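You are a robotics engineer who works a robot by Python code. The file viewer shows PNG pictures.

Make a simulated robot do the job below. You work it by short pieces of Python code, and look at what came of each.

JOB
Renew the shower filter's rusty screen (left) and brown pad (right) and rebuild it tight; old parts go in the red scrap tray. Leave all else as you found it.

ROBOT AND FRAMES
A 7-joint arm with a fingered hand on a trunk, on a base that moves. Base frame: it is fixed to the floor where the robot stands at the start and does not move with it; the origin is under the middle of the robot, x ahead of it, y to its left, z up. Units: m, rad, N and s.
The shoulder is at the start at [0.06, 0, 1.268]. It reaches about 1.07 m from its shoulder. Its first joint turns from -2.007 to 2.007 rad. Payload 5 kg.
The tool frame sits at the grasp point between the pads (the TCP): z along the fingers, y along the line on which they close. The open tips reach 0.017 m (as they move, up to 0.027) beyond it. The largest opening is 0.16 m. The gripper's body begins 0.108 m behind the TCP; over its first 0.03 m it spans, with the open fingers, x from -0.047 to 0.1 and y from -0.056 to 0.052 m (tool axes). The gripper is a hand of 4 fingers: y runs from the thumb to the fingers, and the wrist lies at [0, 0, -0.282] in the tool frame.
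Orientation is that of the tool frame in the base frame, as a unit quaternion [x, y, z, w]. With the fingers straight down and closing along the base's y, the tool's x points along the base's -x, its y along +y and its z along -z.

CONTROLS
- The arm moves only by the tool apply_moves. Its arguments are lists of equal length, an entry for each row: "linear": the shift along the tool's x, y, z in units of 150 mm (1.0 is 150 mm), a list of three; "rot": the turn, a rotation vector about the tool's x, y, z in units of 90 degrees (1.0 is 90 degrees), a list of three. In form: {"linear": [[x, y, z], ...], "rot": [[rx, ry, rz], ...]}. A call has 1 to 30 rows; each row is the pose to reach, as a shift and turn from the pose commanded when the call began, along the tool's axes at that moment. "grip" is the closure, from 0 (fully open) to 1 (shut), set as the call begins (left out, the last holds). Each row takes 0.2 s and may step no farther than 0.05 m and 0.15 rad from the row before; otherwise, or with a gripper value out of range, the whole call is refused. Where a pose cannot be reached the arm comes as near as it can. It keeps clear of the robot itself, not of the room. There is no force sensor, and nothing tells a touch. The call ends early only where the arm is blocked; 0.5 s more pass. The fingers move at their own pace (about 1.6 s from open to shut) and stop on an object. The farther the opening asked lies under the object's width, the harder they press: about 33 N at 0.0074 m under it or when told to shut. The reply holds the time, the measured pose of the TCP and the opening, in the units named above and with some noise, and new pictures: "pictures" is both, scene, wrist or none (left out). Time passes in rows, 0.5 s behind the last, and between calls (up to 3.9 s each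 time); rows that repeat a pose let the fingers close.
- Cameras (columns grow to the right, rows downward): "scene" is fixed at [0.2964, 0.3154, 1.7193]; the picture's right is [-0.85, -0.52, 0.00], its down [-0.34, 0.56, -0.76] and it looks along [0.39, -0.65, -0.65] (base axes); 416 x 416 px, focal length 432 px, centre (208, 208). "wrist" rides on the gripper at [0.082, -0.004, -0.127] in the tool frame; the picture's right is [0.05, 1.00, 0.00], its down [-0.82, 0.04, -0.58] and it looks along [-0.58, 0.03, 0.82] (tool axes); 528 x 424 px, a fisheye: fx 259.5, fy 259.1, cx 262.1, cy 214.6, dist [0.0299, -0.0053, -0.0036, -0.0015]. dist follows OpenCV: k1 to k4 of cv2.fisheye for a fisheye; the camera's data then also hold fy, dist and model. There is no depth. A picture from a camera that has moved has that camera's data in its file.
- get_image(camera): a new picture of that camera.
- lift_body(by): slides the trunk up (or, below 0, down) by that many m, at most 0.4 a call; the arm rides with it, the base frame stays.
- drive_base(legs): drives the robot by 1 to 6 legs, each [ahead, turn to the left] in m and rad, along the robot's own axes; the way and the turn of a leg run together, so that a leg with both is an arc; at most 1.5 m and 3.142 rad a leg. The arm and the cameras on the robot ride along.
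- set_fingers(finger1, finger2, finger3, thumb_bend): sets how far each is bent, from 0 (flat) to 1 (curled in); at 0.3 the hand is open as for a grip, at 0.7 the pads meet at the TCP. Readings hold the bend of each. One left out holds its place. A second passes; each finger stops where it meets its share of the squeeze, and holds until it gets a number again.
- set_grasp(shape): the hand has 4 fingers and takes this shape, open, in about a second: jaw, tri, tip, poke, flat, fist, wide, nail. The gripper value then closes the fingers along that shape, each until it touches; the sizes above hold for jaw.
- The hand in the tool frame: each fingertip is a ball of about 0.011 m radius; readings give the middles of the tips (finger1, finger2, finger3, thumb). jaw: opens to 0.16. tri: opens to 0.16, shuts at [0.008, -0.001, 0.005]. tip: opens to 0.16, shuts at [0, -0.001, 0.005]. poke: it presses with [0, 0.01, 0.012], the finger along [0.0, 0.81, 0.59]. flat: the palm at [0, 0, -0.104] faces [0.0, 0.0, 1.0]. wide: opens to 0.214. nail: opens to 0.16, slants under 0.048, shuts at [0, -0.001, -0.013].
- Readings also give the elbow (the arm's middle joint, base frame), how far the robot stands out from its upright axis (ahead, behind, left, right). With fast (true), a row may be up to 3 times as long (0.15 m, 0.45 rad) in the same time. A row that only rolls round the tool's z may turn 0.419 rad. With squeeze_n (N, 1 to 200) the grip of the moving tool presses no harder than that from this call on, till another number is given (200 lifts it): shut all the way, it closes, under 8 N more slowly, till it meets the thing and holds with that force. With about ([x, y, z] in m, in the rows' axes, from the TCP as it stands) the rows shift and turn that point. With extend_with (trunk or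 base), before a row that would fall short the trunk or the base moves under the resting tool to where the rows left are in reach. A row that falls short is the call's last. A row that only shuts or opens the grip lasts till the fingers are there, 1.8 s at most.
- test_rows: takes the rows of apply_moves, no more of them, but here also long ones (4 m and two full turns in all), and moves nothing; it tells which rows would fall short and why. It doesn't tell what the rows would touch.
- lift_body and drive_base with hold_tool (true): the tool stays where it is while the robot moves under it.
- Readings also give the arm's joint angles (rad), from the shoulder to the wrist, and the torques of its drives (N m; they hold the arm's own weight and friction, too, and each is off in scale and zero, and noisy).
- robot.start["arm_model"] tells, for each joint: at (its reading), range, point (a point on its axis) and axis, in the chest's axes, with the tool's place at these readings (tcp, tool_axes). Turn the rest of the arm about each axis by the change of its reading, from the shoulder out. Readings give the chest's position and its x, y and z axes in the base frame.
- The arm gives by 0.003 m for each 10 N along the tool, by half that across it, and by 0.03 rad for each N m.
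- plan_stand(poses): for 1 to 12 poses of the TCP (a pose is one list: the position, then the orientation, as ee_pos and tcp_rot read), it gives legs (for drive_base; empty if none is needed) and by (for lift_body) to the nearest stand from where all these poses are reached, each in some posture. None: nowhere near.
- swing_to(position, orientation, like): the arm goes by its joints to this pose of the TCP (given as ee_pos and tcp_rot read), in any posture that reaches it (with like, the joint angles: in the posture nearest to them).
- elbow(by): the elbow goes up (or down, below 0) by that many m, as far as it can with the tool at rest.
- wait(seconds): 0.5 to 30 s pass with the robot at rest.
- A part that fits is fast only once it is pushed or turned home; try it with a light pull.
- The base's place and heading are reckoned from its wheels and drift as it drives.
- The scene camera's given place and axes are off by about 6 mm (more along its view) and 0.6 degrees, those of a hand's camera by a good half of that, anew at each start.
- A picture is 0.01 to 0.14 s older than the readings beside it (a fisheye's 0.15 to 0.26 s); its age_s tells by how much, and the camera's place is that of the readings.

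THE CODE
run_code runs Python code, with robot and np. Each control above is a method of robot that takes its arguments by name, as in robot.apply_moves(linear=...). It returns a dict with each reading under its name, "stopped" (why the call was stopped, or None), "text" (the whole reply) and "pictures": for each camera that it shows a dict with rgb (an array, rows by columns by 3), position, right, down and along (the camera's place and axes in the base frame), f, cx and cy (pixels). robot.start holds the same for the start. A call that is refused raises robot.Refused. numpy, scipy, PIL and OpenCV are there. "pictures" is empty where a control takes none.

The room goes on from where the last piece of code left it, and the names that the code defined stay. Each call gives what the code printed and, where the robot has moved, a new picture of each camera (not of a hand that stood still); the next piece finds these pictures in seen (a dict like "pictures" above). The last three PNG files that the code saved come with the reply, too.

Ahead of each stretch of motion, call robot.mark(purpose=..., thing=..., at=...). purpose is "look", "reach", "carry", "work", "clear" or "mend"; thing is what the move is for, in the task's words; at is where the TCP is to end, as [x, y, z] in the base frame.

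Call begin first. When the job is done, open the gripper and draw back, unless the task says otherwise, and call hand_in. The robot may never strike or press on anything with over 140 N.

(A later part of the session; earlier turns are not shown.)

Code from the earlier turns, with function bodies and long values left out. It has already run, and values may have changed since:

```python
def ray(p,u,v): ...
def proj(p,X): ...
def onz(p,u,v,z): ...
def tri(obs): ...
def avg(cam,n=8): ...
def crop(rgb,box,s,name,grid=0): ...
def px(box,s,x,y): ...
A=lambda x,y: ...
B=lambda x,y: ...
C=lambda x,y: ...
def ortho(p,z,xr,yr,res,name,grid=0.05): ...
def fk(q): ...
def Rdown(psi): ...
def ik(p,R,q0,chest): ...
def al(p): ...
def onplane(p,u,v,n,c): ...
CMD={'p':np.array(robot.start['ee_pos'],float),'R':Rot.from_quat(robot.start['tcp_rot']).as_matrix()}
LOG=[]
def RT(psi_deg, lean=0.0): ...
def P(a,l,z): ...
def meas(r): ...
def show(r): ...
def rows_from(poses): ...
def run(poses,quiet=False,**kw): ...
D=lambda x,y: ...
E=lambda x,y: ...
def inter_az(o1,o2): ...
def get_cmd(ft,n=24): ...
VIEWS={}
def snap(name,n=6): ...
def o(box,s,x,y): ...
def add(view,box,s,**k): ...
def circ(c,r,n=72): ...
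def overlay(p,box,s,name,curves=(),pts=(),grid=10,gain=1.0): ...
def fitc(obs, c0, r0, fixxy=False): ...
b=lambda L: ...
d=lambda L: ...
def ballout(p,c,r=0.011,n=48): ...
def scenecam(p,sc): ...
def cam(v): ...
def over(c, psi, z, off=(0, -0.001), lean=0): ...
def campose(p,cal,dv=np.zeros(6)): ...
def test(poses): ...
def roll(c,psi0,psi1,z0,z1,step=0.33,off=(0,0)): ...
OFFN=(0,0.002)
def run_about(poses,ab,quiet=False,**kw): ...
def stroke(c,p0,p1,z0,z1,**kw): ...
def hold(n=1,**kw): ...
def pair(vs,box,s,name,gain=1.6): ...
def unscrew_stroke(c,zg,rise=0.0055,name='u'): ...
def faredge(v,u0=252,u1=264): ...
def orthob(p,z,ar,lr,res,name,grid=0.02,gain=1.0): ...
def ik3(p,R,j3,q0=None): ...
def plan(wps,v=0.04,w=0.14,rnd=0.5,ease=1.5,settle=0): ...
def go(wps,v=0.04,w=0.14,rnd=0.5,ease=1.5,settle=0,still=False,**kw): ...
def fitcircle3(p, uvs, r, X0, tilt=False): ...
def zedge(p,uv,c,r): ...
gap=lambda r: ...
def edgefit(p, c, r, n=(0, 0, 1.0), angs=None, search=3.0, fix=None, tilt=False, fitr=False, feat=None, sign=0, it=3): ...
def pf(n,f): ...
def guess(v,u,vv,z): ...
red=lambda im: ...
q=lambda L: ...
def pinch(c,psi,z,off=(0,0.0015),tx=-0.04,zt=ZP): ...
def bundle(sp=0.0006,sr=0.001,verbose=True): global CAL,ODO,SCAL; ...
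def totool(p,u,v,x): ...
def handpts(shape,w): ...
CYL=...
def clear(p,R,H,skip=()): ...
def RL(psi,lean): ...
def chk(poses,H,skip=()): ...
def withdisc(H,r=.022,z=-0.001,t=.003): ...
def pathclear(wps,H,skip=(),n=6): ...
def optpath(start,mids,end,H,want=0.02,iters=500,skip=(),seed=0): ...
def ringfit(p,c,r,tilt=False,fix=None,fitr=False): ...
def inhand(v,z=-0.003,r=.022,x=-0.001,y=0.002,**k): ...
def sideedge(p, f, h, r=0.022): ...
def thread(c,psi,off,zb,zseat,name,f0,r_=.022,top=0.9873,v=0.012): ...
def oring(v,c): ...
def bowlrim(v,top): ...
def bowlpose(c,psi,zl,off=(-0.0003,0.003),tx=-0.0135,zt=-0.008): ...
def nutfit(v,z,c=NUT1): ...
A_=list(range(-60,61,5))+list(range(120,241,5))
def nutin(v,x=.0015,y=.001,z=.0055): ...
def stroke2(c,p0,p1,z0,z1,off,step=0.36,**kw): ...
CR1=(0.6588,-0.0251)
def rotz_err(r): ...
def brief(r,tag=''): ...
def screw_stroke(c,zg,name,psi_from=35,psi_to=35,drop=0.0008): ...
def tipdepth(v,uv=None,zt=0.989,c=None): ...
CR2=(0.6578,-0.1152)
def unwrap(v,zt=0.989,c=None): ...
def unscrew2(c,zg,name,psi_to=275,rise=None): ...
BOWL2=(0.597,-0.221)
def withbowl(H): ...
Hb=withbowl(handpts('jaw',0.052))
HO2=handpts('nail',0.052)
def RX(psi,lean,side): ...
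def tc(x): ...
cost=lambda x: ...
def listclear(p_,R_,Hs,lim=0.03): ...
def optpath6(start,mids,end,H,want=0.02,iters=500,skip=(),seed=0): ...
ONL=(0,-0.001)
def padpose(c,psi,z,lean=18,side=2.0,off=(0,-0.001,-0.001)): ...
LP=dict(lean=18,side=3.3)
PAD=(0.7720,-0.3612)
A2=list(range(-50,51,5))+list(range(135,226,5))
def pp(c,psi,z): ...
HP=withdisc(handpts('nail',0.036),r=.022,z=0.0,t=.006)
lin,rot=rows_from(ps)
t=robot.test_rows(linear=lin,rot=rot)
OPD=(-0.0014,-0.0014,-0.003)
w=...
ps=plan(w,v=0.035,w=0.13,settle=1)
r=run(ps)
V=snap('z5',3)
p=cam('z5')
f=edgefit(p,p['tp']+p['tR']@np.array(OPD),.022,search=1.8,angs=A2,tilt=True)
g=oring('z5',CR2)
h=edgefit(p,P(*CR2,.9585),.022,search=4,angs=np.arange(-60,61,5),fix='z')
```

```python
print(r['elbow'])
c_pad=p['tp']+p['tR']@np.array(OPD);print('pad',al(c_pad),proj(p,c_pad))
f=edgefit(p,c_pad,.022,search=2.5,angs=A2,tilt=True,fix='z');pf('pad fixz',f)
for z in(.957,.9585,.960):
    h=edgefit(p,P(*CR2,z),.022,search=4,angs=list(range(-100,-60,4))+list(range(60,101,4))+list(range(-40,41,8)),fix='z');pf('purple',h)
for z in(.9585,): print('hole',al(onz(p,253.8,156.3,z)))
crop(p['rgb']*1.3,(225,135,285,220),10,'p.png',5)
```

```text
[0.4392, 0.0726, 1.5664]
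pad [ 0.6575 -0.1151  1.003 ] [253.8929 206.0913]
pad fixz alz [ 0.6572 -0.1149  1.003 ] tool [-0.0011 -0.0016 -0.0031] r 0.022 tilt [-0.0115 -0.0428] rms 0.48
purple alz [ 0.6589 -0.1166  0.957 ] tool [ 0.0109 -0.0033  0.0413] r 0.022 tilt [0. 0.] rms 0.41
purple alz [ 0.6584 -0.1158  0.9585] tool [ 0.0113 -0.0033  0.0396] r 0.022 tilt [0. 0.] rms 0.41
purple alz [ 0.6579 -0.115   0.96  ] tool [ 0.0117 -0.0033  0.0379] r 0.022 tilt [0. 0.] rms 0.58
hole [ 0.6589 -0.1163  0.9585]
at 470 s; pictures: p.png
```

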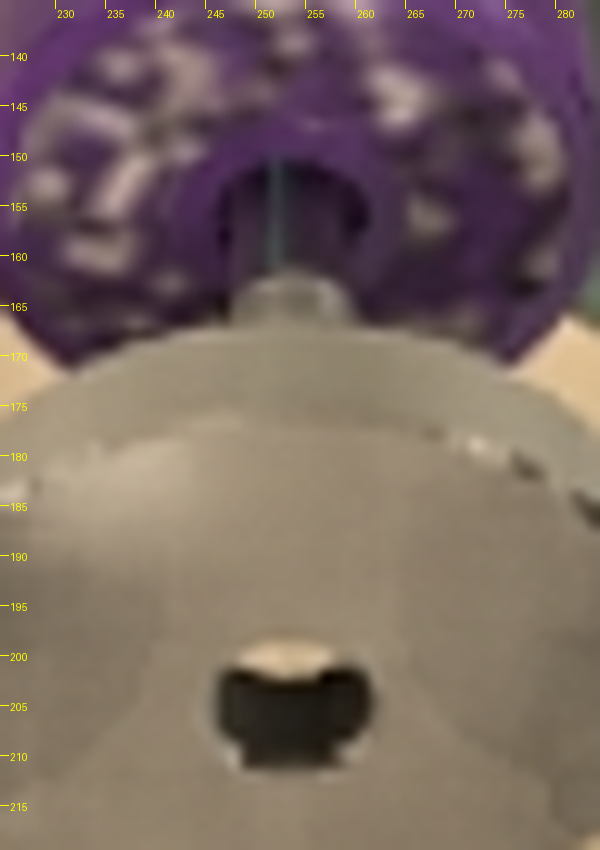

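```python
CP=(CR2[0]+0.0012,CR2[1]-0.0006)
r=go([pp(CP,115,0.999)+(0.003,),pp(CP,115,0.984)+(0.004,)],still=True)
V=snap('z6',3);p=cam('z6')
f=edgefit(p,p['tp']+p['tR']@np.array(OPD),.022,search=2.5,angs=A2,tilt=True,fix='z');pf('pad',f)
pair([VIEWS['z5'],V],(195,120,315,245),4.8,'p.png',1.3)
```

```text
t 471.4 stopped None alz [ 0.6606 -0.1151  0.98  ] err mm [ 0.3472 -0.3523 -0.7956] rot err [0.0002 0.0004 0.003 ] w 0.0323
  q [-0.349, 0.658, -0.773, 2.211, -2.258, -0.328, 1.92] tau [0.63, -18.59, -6.89, -6.53, 0.22, 0.64, 0.11]
  bend [0.27, 0.67, 0.27, 0.5] tips [[0.0299, 0.0948, 0.0056], [0.0001, 0.0261, -0.0112], [-0.0301, 0.0945, 0.0037], [-0.0004, -0.031, -0.0139]]
z6 cam in cmd frame [ 0.0816 -0.0052 -0.1275] rot [ 0.0036 -0.0027  0.0009]
pad alz [ 0.659  -0.1157  0.9841] tool [-0.0012 -0.0011 -0.003 ] r 0.022 tilt [ 0.0068 -0.0434] rms 0.36
at 471 s; pictures: scene, wrist, p.png
```

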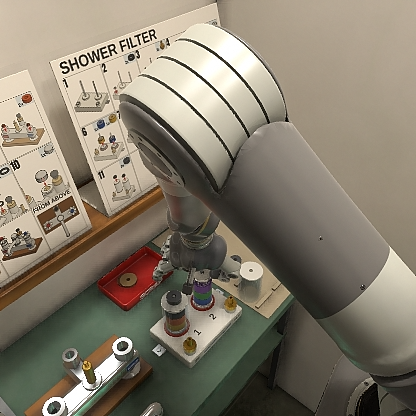

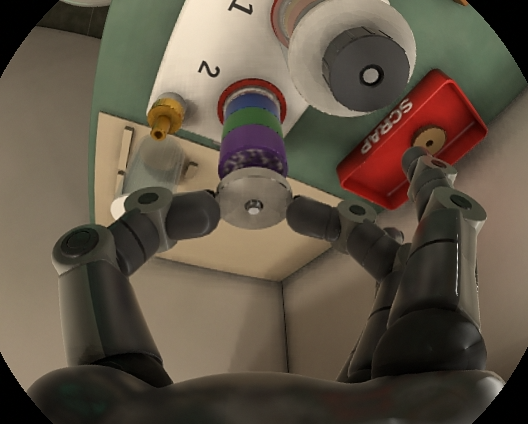

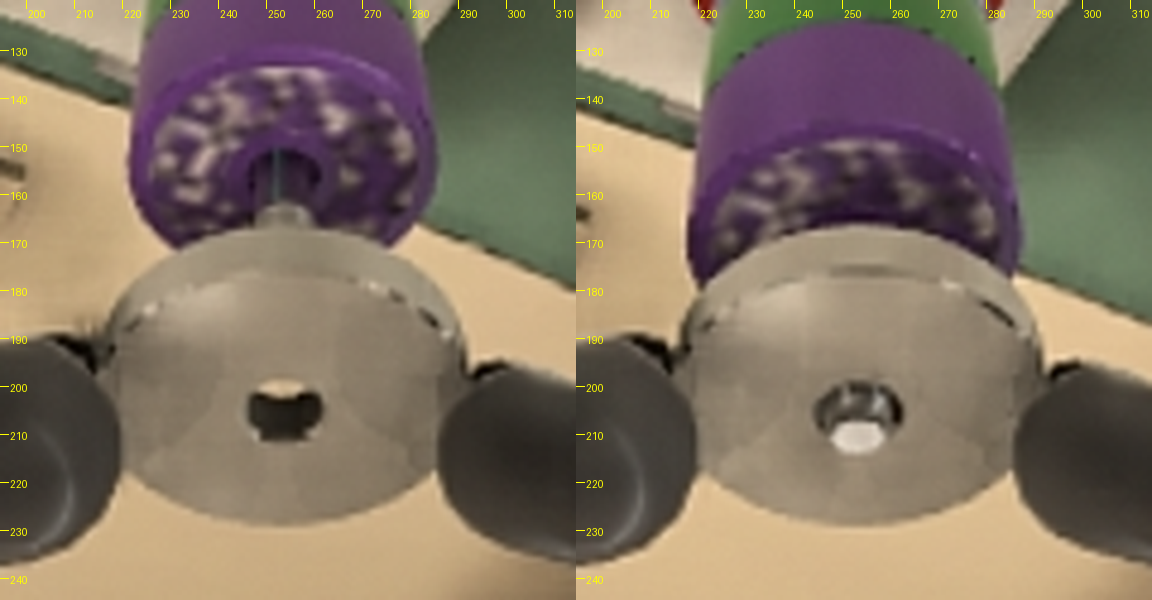

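```python
CP=(CR2[0]+0.0008,CR2[1]-0.0005)
r=go([pp(CP,115,0.971)+(0.007,),pp(CP,115,0.9655)+(0.003,)],quiet=True);brief(r,'seat')
V=snap('z7',2)
robot.mark(purpose='clear',thing='new white pad',at=over(CR2,105,1.02,ONL)[0].tolist())
r=hold(1,grip=0.64,squeeze_n=200)
V=snap('z8',3);p=cam('z8')
f=edgefit(p,P(*CR2,.965),.022,search=2.5,angs=np.arange(100,261,5));pf('pad',f)
pair([VIEWS['z7'],V],(195,120,315,245),4.8,'p.png',1.3)
```

```text
seat t 472.9 err [0.7 0.4 1.3] rz 0.003 tau [0.72, -19.12, -6.08, -4.67, 0.27, 0.42, 0.1] gap 0.0351
z7 cam in cmd frame [ 0.0816 -0.0044 -0.1284] rot [ 0.002  -0.002   0.0013]
t 474.4 stopped None alz [ 0.6604 -0.1142  0.9635] err mm [0.5094 0.4214 1.2044] rot err [0.0002 0.0004 0.003 ] w 0.0571
  q [-0.293, 0.682, -0.705, 2.21, -2.224, -0.276, 1.864] tau [0.5, -18.65, -6.55, -5.64, 0.19, 0.51, 0.16]
  bend [0.02, 0.57, 0.02, 0.42] tips [[0.0299, 0.1236, -0.0138], [-0.0006, 0.0397, -0.0043], [-0.0298, 0.1238, -0.0144], [-0.0001, -0.0415, -0.0067]]
z8 cam in cmd frame [ 0.0817 -0.0046 -0.1284] rot [ 0.0018 -0.0017  0.001 ]
pad alz [ 0.6591 -0.1169  0.9644] tool [-0.0022 -0.0015 -0.0013] r 0.022 tilt [0. 0.] rms 0.26
at 474 s; pictures: scene, wrist, p.png
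```

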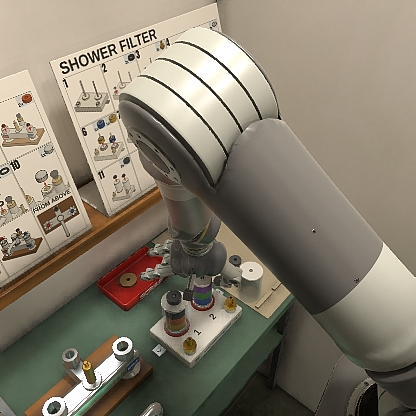

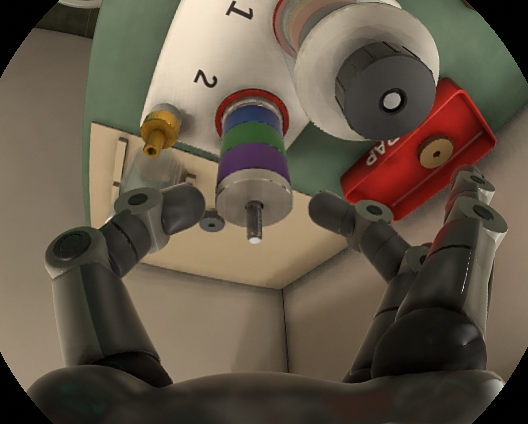

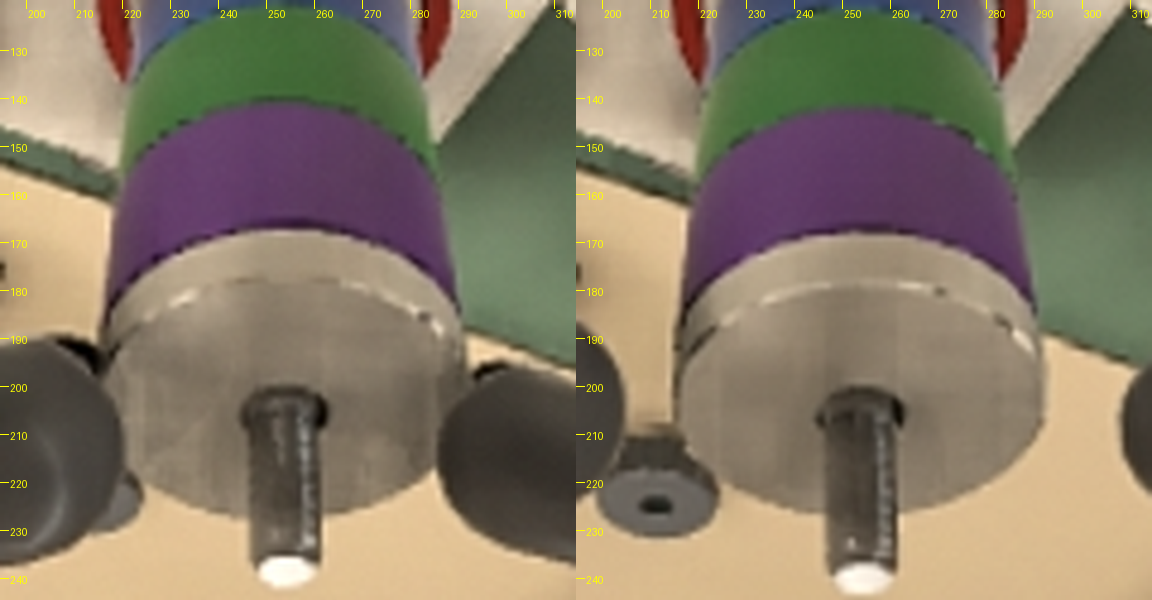

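```python
CYL['col2']=(0.6578,-0.1152,0.023,0.9655)
p=cam('x4');fb=edgefit(p,P(*BOWL2,.9415),.0286,search=5);pf('bowl',fb)
BW2=tuple(al(fb['c'])[:2])
OB3=(-0.0003,0.0015)
w=[pp(CP,115,1.0)+(0.018,),(P(0.645,-0.14,1.02),RT(109,11)),over(BW2,97,0.99,OB3)]
ps=plan(w,v=0.03,w=0.12)
HO3=handpts('nail',0.06)
for i,(p_,R_) in enumerate(ps): print(i,al(p_),clear(p_,R_,HO3))
print(clear(*ps[-1],handpts('jaw',0.16)))
lin,rot=rows_from(ps+[over(BW2,97,0.934,OB3)]);t=robot.test_rows(linear=lin,rot=rot);print(t['text'])
```

```text
bowl alz [ 0.5963 -0.2218  0.9406] tool [-0.001   0.0012 -0.0071] r 0.0286 tilt [0. 0.] rms 0.44
0 [ 0.6598 -0.1146  0.9689] (0.008, 'col2', 'thumb')
1 [ 0.6598 -0.1148  0.9827] (0.0185, 'col2', 'thumb')
2 [ 0.6574 -0.1187  0.9982] (0.0299, 'rod2', 'finger')
3 [ 0.6496 -0.1321  1.0117] (0.0313, 'rod2', 'finger')
4 [ 0.6385 -0.1506  1.0152] (0.0336, 'rod2', 'finger')
5 [ 0.6252 -0.1722  1.0082] (0.0334, 'col2', 'outer')
6 [ 0.6117 -0.1941  1.0001] (0.0286, 'col2', 'outer')
7 [ 0.6003 -0.2127  0.9933] (0.0346, 'col2', 'outer')
8 [ 0.5948 -0.2217  0.99  ] (0.0401, 'col2', 'outer')
(0.0393, 'col2', 'finger')
every row is in reach
fingertips at the last pose, as now bent (base frame): [[0.678, -0.285, 0.948], [0.593, -0.312, 0.938], [0.676, -0.345, 0.948], [0.512, -0.31, 0.941]]
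at 474 s; pictures: scene, wrist
```

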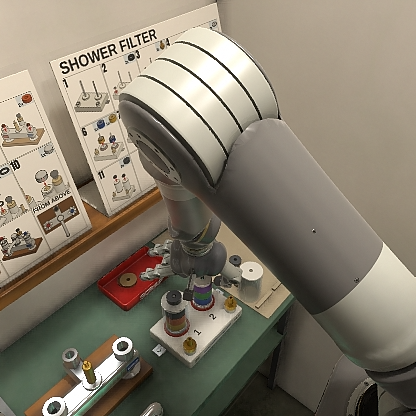

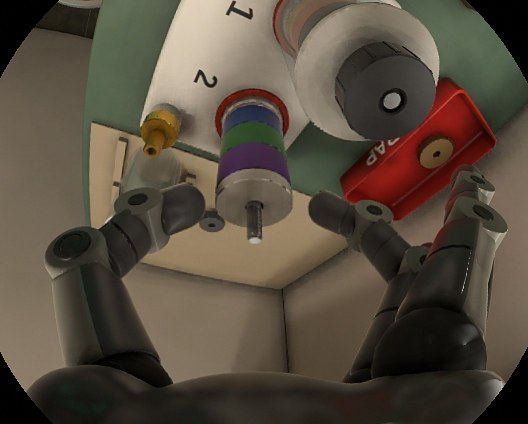

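```python
robot.mark(purpose='reach',thing='right clear bowl',at=over(BW2,97,0.934,OB3)[0].tolist())
r=run(ps);print(r['elbow'])
r=robot.set_grasp(shape='jaw');LOG.append({k:v for k,v in r.items() if k!='pictures'})
r=go([over(BW2,97,0.965,OB3)+(0.012,),over(BW2,97,0.9338,OB3)+(0.010,)],grip=0.50,still=True);print(r['elbow'])
V=snap('x5',3)
f=inhand('x5',z=-0.007,r=.0286,x=0,y=0.0015);pf('lid',f)
print(r['text'])
```

```text
t 476.7 stopped None alz [ 0.5943 -0.2211  0.9891] err mm [-0.4974  0.6146 -0.9   ] rot err [-0.0014  0.0014  0.0011] w 0.0578
  q [0.035, 0.71, -0.827, 2.053, -2.117, -0.857, 2.028] tau [0.08, -19.46, -7.82, -6.69, 0.17, 0.15, 0.14]
  bend [0.02, 0.57, 0.01, 0.42] tips [[0.0295, 0.1238, -0.0153], [-0.0006, 0.0397, -0.0043], [-0.03, 0.1254, -0.0148], [-0.0005, -0.0423, -0.0071]]
[0.4683, -0.04, 1.5451]
t 479.7 stopped None alz [ 0.5942 -0.2215  0.9331] err mm [-0.5344  0.204  -0.7   ] rot err [-0.0014  0.0014  0.0011] w 0.08
  q [0.115, 0.806, -0.719, 2.042, -2.037, -0.752, 1.916] tau [0.61, -21.0, -7.37, -5.31, 0.23, 0.1, 0.01]
  bend [0.5, 0.5, 0.5, 0.5] tips [[0.0302, 0.0502, 0.0055], [0.0001, 0.0497, 0.0073], [-0.0296, 0.05, 0.0073], [0.0001, -0.053, 0.0042]]
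[0.4958, -0.0593, 1.5138]
x5 cam in cmd frame [ 0.0819 -0.0039 -0.1265] rot [ 0.0018 -0.0015  0.0019]
lid alz [ 0.5972 -0.2217  0.9402] tool [-0.0002  0.0024 -0.0064] r 0.0286 tilt [0. 0.] rms 0.53
time_s: 479.7
ee_pos: [0.5529, -0.3106, 0.9331]
tcp_rot: [0.719, 0.695, 0.001, 0.0]
grip_width: 0.08
shape: jaw
bend: [0.5, 0.5, 0.5, 0.5]
fingertips: [[0.0302, 0.0502, 0.0055], [0.0001, 0.0497, 0.0073], [-0.0296, 0.05, 0.0073], [0.0001, -0.053, 0.0042]]
joint angles: [0.115, 0.806, -0.719, 2.042, -2.037, -0.752, 1.916]
joint torques: [0.61, -21.0, -7.37, -5.31, 0.23, 0.1, 0.01]
elbow: [0.4958, -0.0593, 1.5138]
joints allow a turn about the tool's z of: [1.047, -5.411]
trunk travel left (down, up): [-0.877, 0.113]
robot x, y, heading: [0.1361, -0.0007, -0.003]
stands out: [0.503, 0.302, 0.345, 0.369]
chest position: [0.1383, 0.001, 1.2678]
chest axes: [[1.0, -0.0002, -0.0001], [0.0002, 1.0, 0.0001], [0.0001, -0.0001, 1.0]]
at 480 s; pictures: scene, wrist
```

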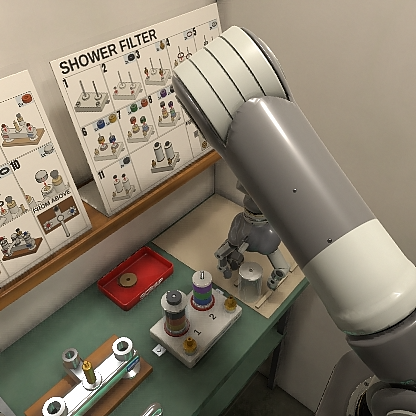

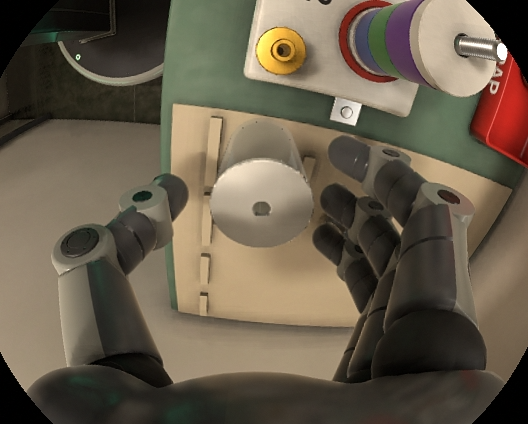

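```python
r=hold(1,grip=0.72,squeeze_n=15,quiet=True);brief(r,'grip')
CYL.pop('bowlmat',None)
def bp(c,psi,zl): return bowlpose(c,psi,zl,off=(-0.0008,0.0024),tx=-0.0135,zt=-0.007)
robot.mark(purpose='carry',thing='right clear bowl',at=bp(CR2,100,0.971)[0].tolist())
w=[over(BW2,97,0.95,OB3)+(0.01,),bp((0.60,-0.213),97,1.035),bp((0.632,-0.158),99,1.098),bp((0.656,-0.118),100,1.098)+(0.025,),bp(CR2,100,1.085)+(0.012,),bp(CR2,100,1.062)+(0.010,)]
ps=plan(w,v=0.035,rnd=0.35,settle=1);ps.append(ps[-1])
for i,(p_,R_) in enumerate(ps): print(i,al(p_),clear(p_,R_,Hb,skip=('bench',)))
test(ps)
```

```text
grip t 481.2 err [-0.6  0.3 -0.9] rz 0.0011 tau [-0.07, -21.1, -7.71, -5.49, 0.19, 0.04, 0.0] gap 0.0523
0 [ 0.5948 -0.2217  0.9374] (0.0307, 'plate', 'part')
1 [ 0.5948 -0.2216  0.9465] (0.0306, 'plate', 'part')
2 [ 0.5955 -0.2193  0.9701] (0.0299, 'plate', 'part')
3 [ 0.5968 -0.2153  1.0038] (0.038, 'nip2', 'part')
4 [ 0.6016 -0.2058  1.0345] (0.0454, 'nip2s', 'part')
5 [ 0.6133 -0.1855  1.0589] (0.0334, 'col2', 'part')
6 [ 0.6255 -0.1646  1.0822] (0.0287, 'rod2', 'part')
7 [ 0.638  -0.1436  1.0909] (0.0205, 'rod2', 'part')
8 [ 0.65   -0.1237  1.0904] (0.0232, 'rod2', 'part')
9 [ 0.6547 -0.1159  1.0824] (0.0236, 'rod2', 'part')
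10 [ 0.6554 -0.1148  1.0721] (0.0191, 'rod2', 'part')
11 [ 0.6554 -0.1148  1.063 ] (0.0153, 'col2', 'part')
12 [ 0.6554 -0.1148  1.0572] (0.0096, 'col2', 'part')
13 [ 0.6554 -0.1148  1.055 ] (0.0074, 'col2', 'part')
14 [ 0.6554 -0.1148  1.055 ] (0.0074, 'col2', 'part')
every row is in reach
at 481 s; pictures: scene, wrist
```

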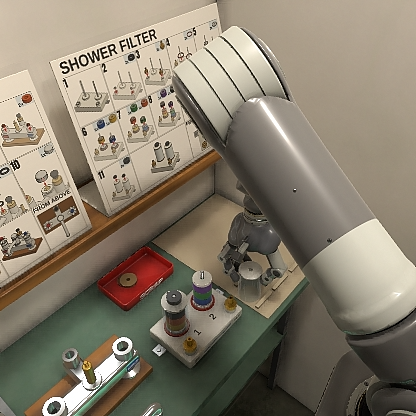

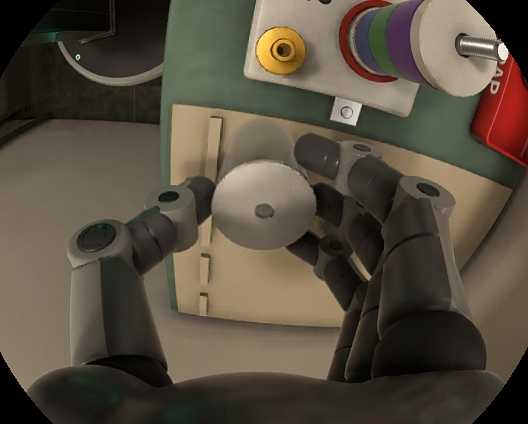

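```python
r=run(ps)
V=snap('x6',3);p=cam('x6')
f=inhand('x6',z=-0.007,r=.0286,x=-.001,y=0.0024,tilt=True);pf('lid',f)
g,h=bowlrim('x6',f['c']);pf('rim in',g);pf('rim out',h)
o_=oring('x6',CR2)
k_=edgefit(p,P(*CR2,.965),.022,search=4,angs=np.arange(-110,111,5),fix='z');pf('pad',k_)
overlay(p,(200,90,320,200),8,'p.png',[g['curve'],k_['curve']],gain=1.15)
pair([VIEWS['b2d'],V],(210,95,310,185),5.5,'p2.png',1.2)
```

```text
t 484.7 stopped None alz [ 0.6558 -0.1145  1.0546] err mm [ 0.4519  0.2886 -0.3682] rot err [-0.0049 -0.0016  0.0025] w 0.045
  q [-0.271, 0.588, -0.895, 2.018, -2.241, -0.96, 2.379] tau [0.07, -18.82, -7.25, -8.14, 0.18, 0.04, 0.13]
  bend [0.6, 0.56, 0.6, 0.58] tips [[0.0302, 0.0302, 0.0054], [-0.0001, 0.0367, 0.0072], [-0.0307, 0.0298, 0.0048], [-0.0004, -0.0376, 0.0048]]
x6 cam in cmd frame [ 0.0817 -0.0048 -0.1265] rot [-0.0046 -0.004   0.0046]
lid alz [ 0.656  -0.1158  1.0613] tool [-0.0009  0.0006 -0.0064] r 0.0286 tilt [-0.0358 -0.0107] rms 0.37
rim in alz [ 0.6577 -0.1154  0.9723] tool [-0.0008  0.0011  0.0826] r 0.0245 tilt [0. 0.] rms 0.5
rim out alz [ 0.6561 -0.1141  0.9723] tool [ 0.0008 -0.0003  0.0826] r 0.028 tilt [0. 0.] rms 0.58
x6 oring alz [ 0.6574 -0.1167  0.881 ] tool [-0.0019 -0.0008  0.174 ] r 0.0295 tilt [0. 0.] rms 0.23
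pad alz [ 0.6576 -0.1147  0.965 ] tool [-0.     0.001  0.09 ] r 0.022 tilt [0. 0.] rms 0.53
at 485 s; pictures: scene, wrist, p.png, p2.png
```

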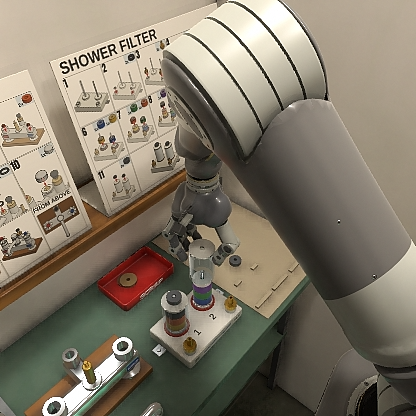

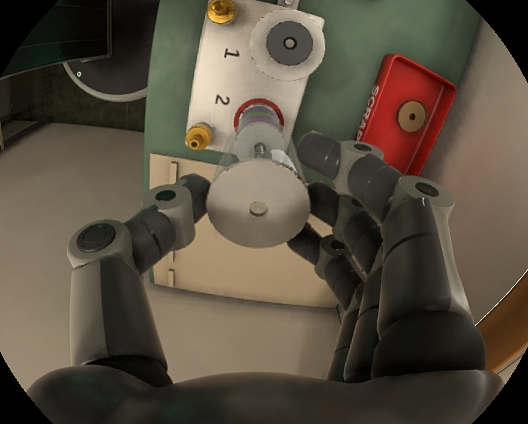

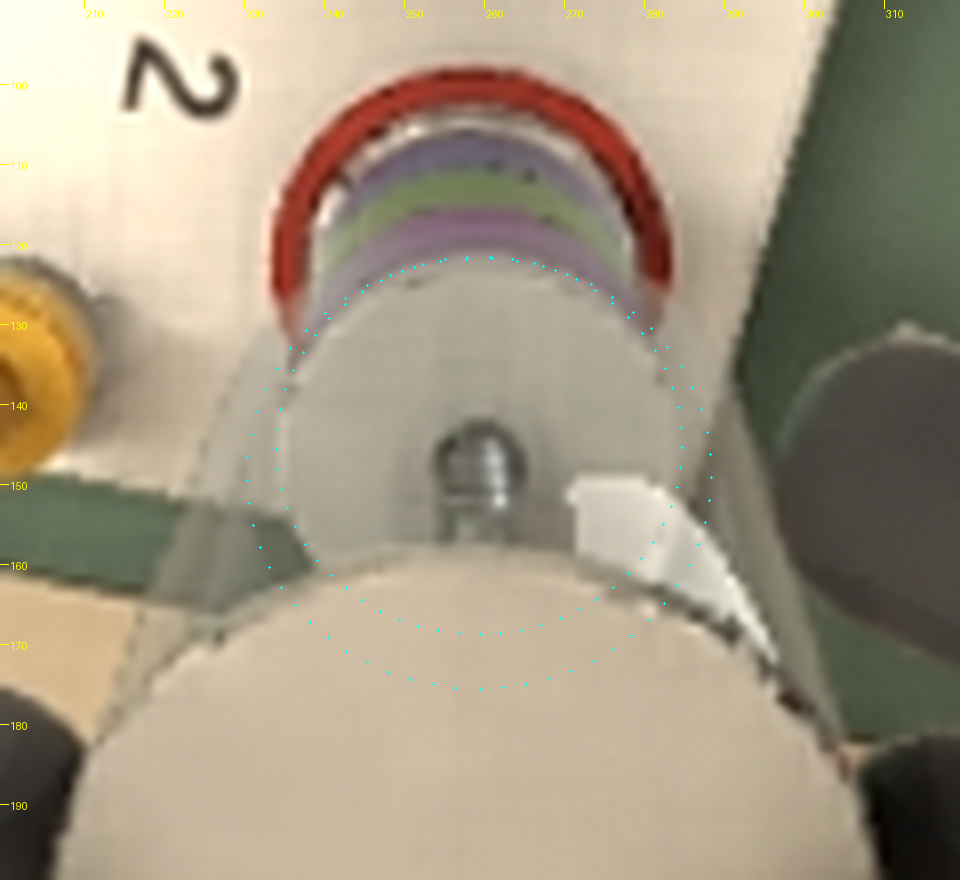

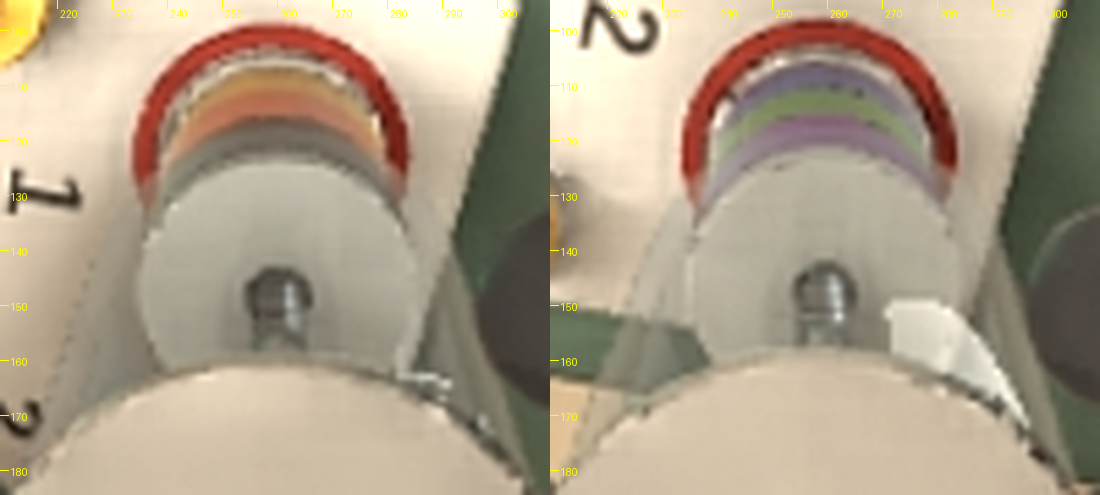

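```python
RC=(CR2[0]+0.0014,CR2[1]+0.0001)
r=go([bp(RC,100,1.059)+(0.003,),bp(RC,100,1.042)+(0.005,),bp(RC,100,1.0)+(0.010,)],still=True,settle=1)
V=snap('x7',3);p=cam('x7')
f=inhand('x7',z=-0.007,r=.0286,x=-.001,y=0.001,tilt=True);pf('lid',f)
o_=oring('x7',CR2)
n1=edgefit(p,P(*CR1,.989),.0161,search=6,fix='z');pf('nut1',n1)
overlay(p,(180,90,340,260),5,'p.png',[f['curve'],o_['curve']],gain=1.15)
```

```text
t 487.6 stopped None alz [ 0.6568 -0.1149  0.9935] err mm [ 0.0183 -0.1665  0.5318] rot err [-0.0049 -0.0016  0.0025] w 0.0454
  q [-0.194, 0.702, -0.799, 2.028, -2.136, -0.846, 2.244] tau [-0.44, -21.17, -7.2, -6.69, 0.17, 0.0, 0.06]
  bend [0.6, 0.56, 0.6, 0.58] tips [[0.0302, 0.0302, 0.0054], [0.0006, 0.0375, 0.0067], [-0.0307, 0.0298, 0.0048], [0.0, -0.0365, 0.0042]]
x7 cam in cmd frame [ 0.0831 -0.0061 -0.1275] rot [-0.0043 -0.0029  0.0024]
lid alz [ 0.6577 -0.1152  0.9994] tool [-0.0007  0.0011 -0.0063] r 0.0286 tilt [-0.0529 -0.0479] rms 0.63
x7 oring alz [ 0.6573 -0.1162  0.881 ] tool [-0.0015 -0.0011  0.1121] r 0.0295 tilt [0. 0.] rms 0.29
nut1 alz [ 0.6576 -0.0258  0.989 ] tool [0.0873 0.0164 0.0043] r 0.0161 tilt [0. 0.] rms 0.46
at 488 s; pictures: scene, wrist, p.png
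```

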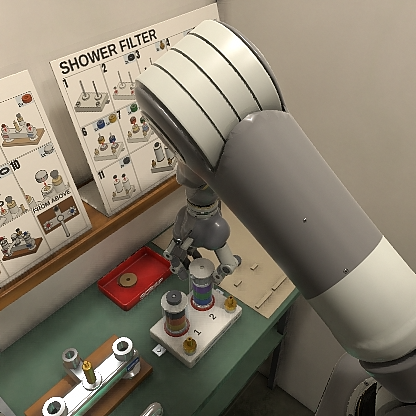

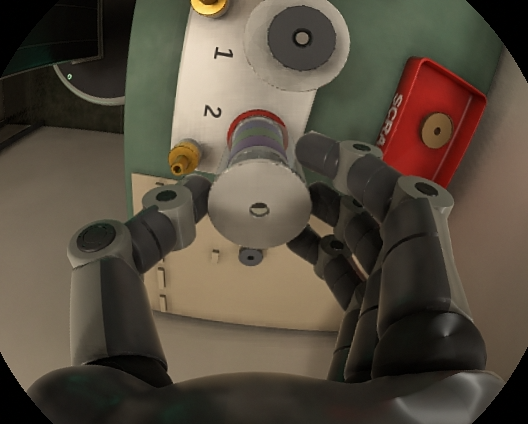

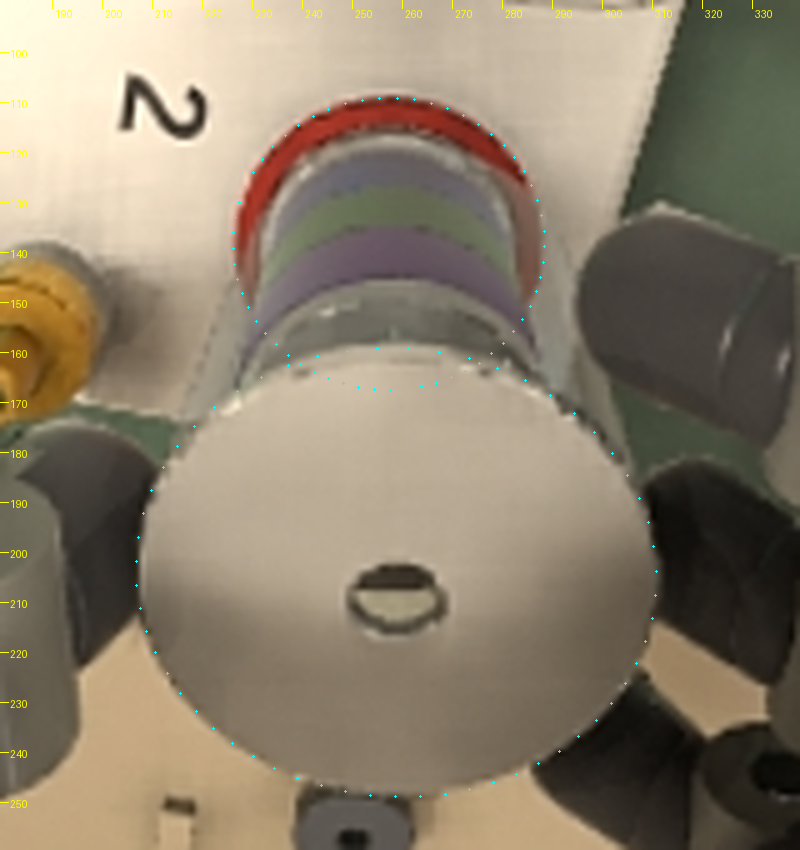

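```python
g=edgefit(p,f['c']-[0,0,.089],.028,angs=list(range(-95,-60,3))+list(range(20,96,3)),fix='z',search=4,feat=lambda im:im[...,0]-im[...,1],sign=1);pf('rim',g)
g2=edgefit(p,f['c']-[0,0,.089],.028,angs=list(range(-95,96,3)),fix='z',search=4,feat=lambda im:im[...,0]-im[...,2],sign=1);pf('rim',g2)
overlay(p,(210,100,305,170),11,'p.png',[g['curve'],g2['curve']],gain=1.15)
```

```text
rim alz [ 0.6597 -0.1152  0.9104] tool [-0.001   0.0019  0.0827] r 0.028 tilt [0. 0.] rms 0.52
rim alz [ 0.6581 -0.1127  0.9104] tool [0.0017 0.0007 0.0827] r 0.028 tilt [0. 0.] rms 0.41
at 488 s; pictures: p.png
```

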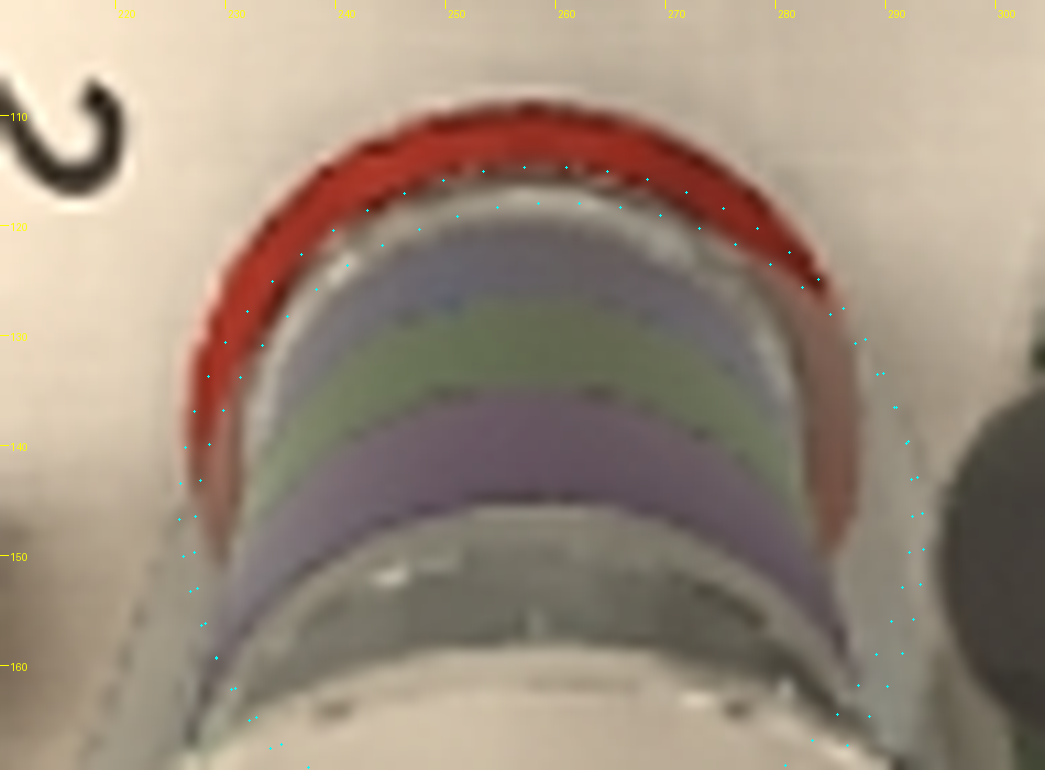

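```python
def bp(c,psi,zl): return bowlpose(c,psi,zl,off=(-0.0008,0.0024),tx=0.007,zt=-0.007)
RC=(CR2[0]+0.001,CR2[1]-0.0004)
r=go([bp(RC,100,0.993)+(0.004,),bp(RC,100,0.980)+(0.004,)],still=True,quiet=True);brief(r)
V=snap('x8',3);p=cam('x8')
f=inhand('x8',z=-0.007,r=.0286,x=-.001,y=0.001,tilt=True);pf('lid',f)
ok=abs(f['tool'][2]+0.0063)<0.003 and (al(meas(r)[0])-al(CMD['p']))[2]<0.0025
if ok:
    r=go([bp(RC,100,0.9698)+(0.004,)],still=True,quiet=True);brief(r)
    V=snap('x9',3);f=inhand('x9',z=-0.007,r=.0286,x=-.001,y=0.001,tilt=True);pf('lid',f)
pair([VIEWS['x1'],VIEWS['x8'],V],(200,100,320,260),3.3,'p.png',1.2)
```

```text
t 489.5 err [ 0.2 -1.1 -0.7] rz 0.0026 tau [-0.25, -20.35, -7.02, -6.88, 0.16, -0.12, 0.07] gap 0.0514
x8 cam in cmd frame [ 0.0816 -0.0048 -0.1273] rot [-0.0037 -0.0033  0.004 ]
lid alz [ 0.6571 -0.1163  0.9791] tool [-0.001   0.0007 -0.006 ] r 0.0286 tilt [-0.0173 -0.0392] rms 0.53
 t 490.8 err [0.5 1.1 0.6] rz 0.0026 tau [0.52, -20.82, -7.5, -5.98, 0.11, 0.02, 0.06] gap 0.0527
x9 cam in cmd frame [ 0.0813 -0.0039 -0.1268] rot [-0.004  -0.0025  0.0023]
lid alz [ 0.6575 -0.1161  0.9683] tool [-0.0009  0.001  -0.0055] r 0.0286 tilt [-0.0009 -0.0665] rms 0.52
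at 491 s; pictures: scene, wrist, p.png
```

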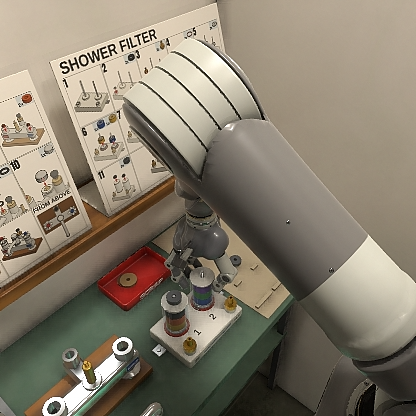

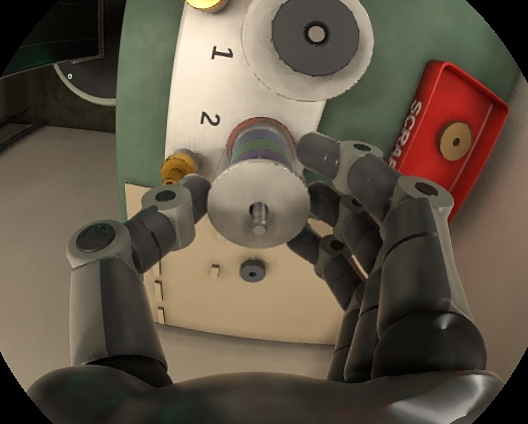

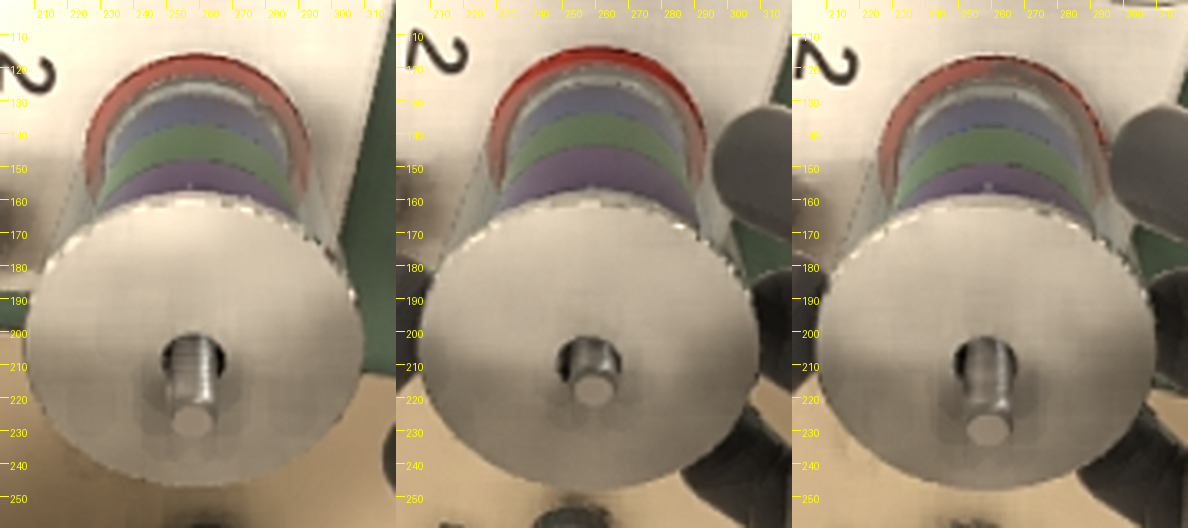

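```python
robot.mark(purpose='clear',thing='right clear bowl',at=over(CR2,100,1.02,OFFN)[0].tolist())
r=hold(1,grip=0.55,squeeze_n=200,quiet=True);snap('x10',2)
CYL['bowl2']=(0.6578,-0.1152,0.029,0.972);CYL.pop('col2',None)
p=cam('w2');f=edgefit(p,onz(p,259,199.5,.869),.0161,search=2,fix='z');pf('nut',f)
NUT2=tuple(al(f['c'])[:2])
w=[over(CR2,100,1.0,OFFN)+(0.022,),over((0.660,-0.13),105,1.03,OFFN)+(0.03,),over((0.672,-0.21),145,1.02,OFFN),over((0.683,-0.272),176,0.95,OFFN),over(NUT2,180,0.897,OFFN)+(0.02,)]
ps=plan(w,v=0.04,settle=1);ps.append(ps[-1])
c_=chk(ps[3:],handpts('jaw',0.076),skip=('nutmat',));test(ps);assert c_>0.01
robot.mark(purpose='reach',thing='right knurled nut',at=over(NUT2,180,0.8715,OFFN)[0].tolist())
r=run(ps)
V=snap('r1',3);p=cam('r1')
f=edgefit(p,P(*NUT2,.869),.0161,search=2.5,fix='z');pf('nut',f)
overlay(p,(215,130,305,220),8,'p.png',[f['curve']],gain=1.6)
print(r['text'].split('\n')[10:12])
```

```text
x10 cam in cmd frame [ 0.0833 -0.0054 -0.1266] rot [-0.0026 -0.003   0.0037]
nut alz [ 0.6853 -0.2789  0.869 ] tool [-0.0015  0.0011  0.0041] r 0.0161 tilt [0. 0.] rms 0.53
rows 15 min clearances [(0.0139, 'bowl2', 'finger', 0), (0.0155, 'shelf', 'wrist', 13), (0.0155, 'shelf', 'wrist', 14), (0.0165, 'shelf', 'wrist', 12)]
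every row is in reach
t 495.7 stopped None alz [ 0.6856 -0.2811  0.8977] err mm [ 0.3379 -0.2729  0.7   ] rot err [0.0023 0.0038 0.0012] w 0.0717
  q [0.377, 0.956, -0.468, 1.648, -2.321, -0.803, 0.778] tau [-0.2, -27.48, -6.6, -7.01, 0.15, -0.03, 0.04]
  bend [0.52, 0.52, 0.52, 0.52] tips [[0.0297, 0.0466, 0.0061], [0.0006, 0.0475, 0.0063], [-0.0299, 0.0457, 0.0058], [-0.0004, -0.0488, 0.0048]]
r1 cam in cmd frame [ 0.0814 -0.0049 -0.1282] rot [0.0008 0.0029 0.002 ]
nut alz [ 0.6849 -0.2784  0.869 ] tool [0.0004 0.0026 0.0281] r 0.0161 tilt [0. 0.] rms 0.33
["joints allow a turn about the tool's z of: [2.443, -4.014]", 'trunk travel left (down, up): [-0.877, 0.113]']
at 496 s; pictures: scene, wrist, p.png
```

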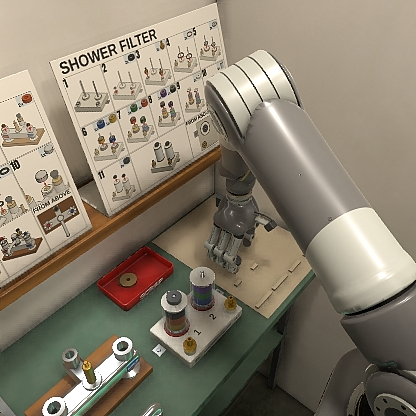

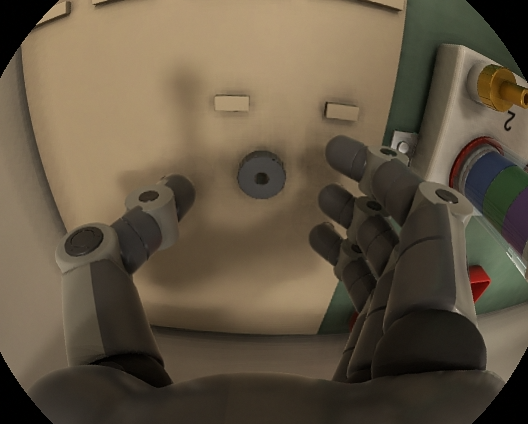

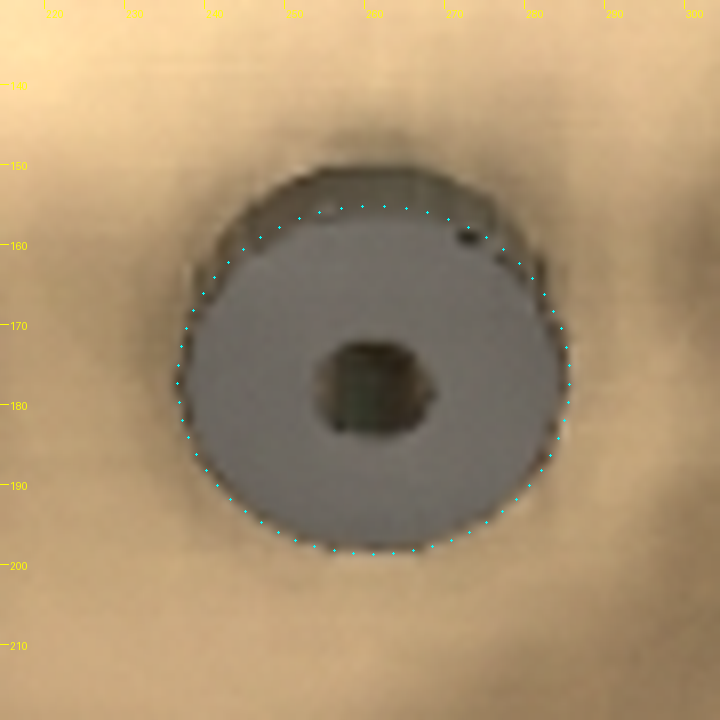

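```python
NUT2=(0.6847,-0.2785)
r=go([over(NUT2,180,0.880,OFFN)+(0.012,),over(NUT2,180,0.8715,OFFN)+(0.005,)],grip=0.70,still=True)
V=snap('r2',3);p=cam('r2')
f=edgefit(p,P(*NUT2,.869),.0161,search=2.5,fix='z');pf('nut',f)
pair([VIEWS['q1b'],V,VIEWS['v0']],(195,150,325,240),3,'p.png',1.5)
```

```text
t 497.0 stopped None alz [ 0.6849 -0.2821  0.872 ] err mm [ 0.1538 -1.5536  0.5   ] rot err [0.0002 0.002  0.0012] w 0.0473
  q [0.389, 1.004, -0.452, 1.634, -2.302, -0.766, 0.749] tau [0.19, -25.47, -4.74, -6.44, 0.25, -0.03, 0.0]
  bend [0.58, 0.58, 0.58, 0.58] tips [[0.0297, 0.0341, 0.0059], [0.0007, 0.036, 0.0059], [-0.0307, 0.0345, 0.0064], [-0.0002, -0.0351, 0.0039]]
r2 cam in cmd frame [ 0.0828 -0.0035 -0.1292] rot [0.002  0.0023 0.0014]
nut alz [ 0.6843 -0.2786  0.869 ] tool [0.0003 0.0018 0.0028] r 0.0161 tilt [0. 0.] rms 0.64
at 497 s; pictures: scene, wrist, p.png
```

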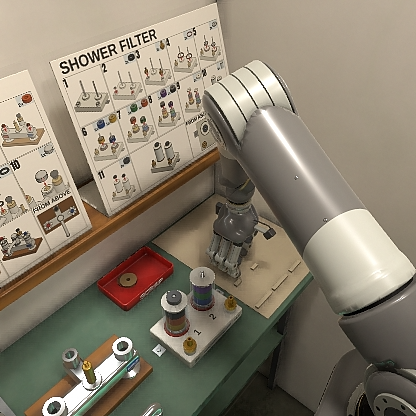

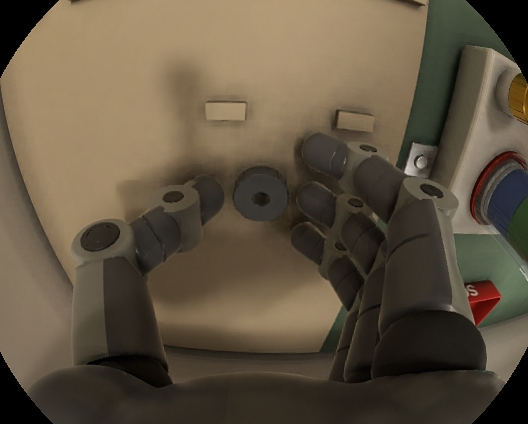

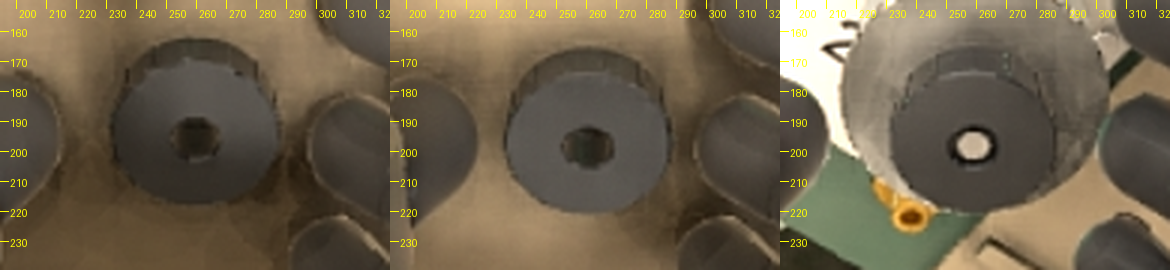

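```python
r=hold(1,grip=0.87,quiet=True);brief(r,'grip')
CYL.pop('nutmat',None)
ON2=(0.0005,0.0012)
Hn=withdisc(handpts('jaw',0.028),r=.0168,z=0.017,t=.005)
w=[over(NUT2,180,0.885,OFFN)+(0.007,),over((0.682,-0.272),195,0.945,ON2),over((0.672,-0.22),235,1.02,ON2),over((0.661,-0.135),285,1.04,ON2),over((0.658,-0.117),298,1.032,ON2),over(CR2,300,1.016,ON2)+(0.010,)]
ps=plan(w,v=0.04,settle=1);ps.append(ps[-1])
c_=chk(ps[:-4],Hn,skip=('bench',));test(ps)
lin,rot=rows_from(ps+roll(CR2,300,60,0.995,0.994,step=1.0,off=OFFN));print(robot.test_rows(linear=lin,rot=rot)['text'] if len(lin)<=30 else len(lin))
```

```text
grip t 498.1 err [ 0.2 -2.1  2.5] rz 0.0012 tau [0.02, -24.73, -4.09, -5.43, 0.34, -0.51, 0.12] gap 0.0259
rows 18 min clearances [(0.0153, 'shelf', 'wrist', 0), (0.0153, 'shelf', 'wrist', 1), (0.0155, 'shelf', 'wrist', 2), (0.0194, 'shelf', 'wrist', 3)]
every row is in reach
every row is in reach
fingertips at the last pose, as now bent (base frame): [[0.657, -0.196, 0.992], [0.655, -0.234, 0.987], [0.619, -0.243, 0.993], [0.617, -0.203, 0.993]]
at 498 s; pictures: scene, wrist
```

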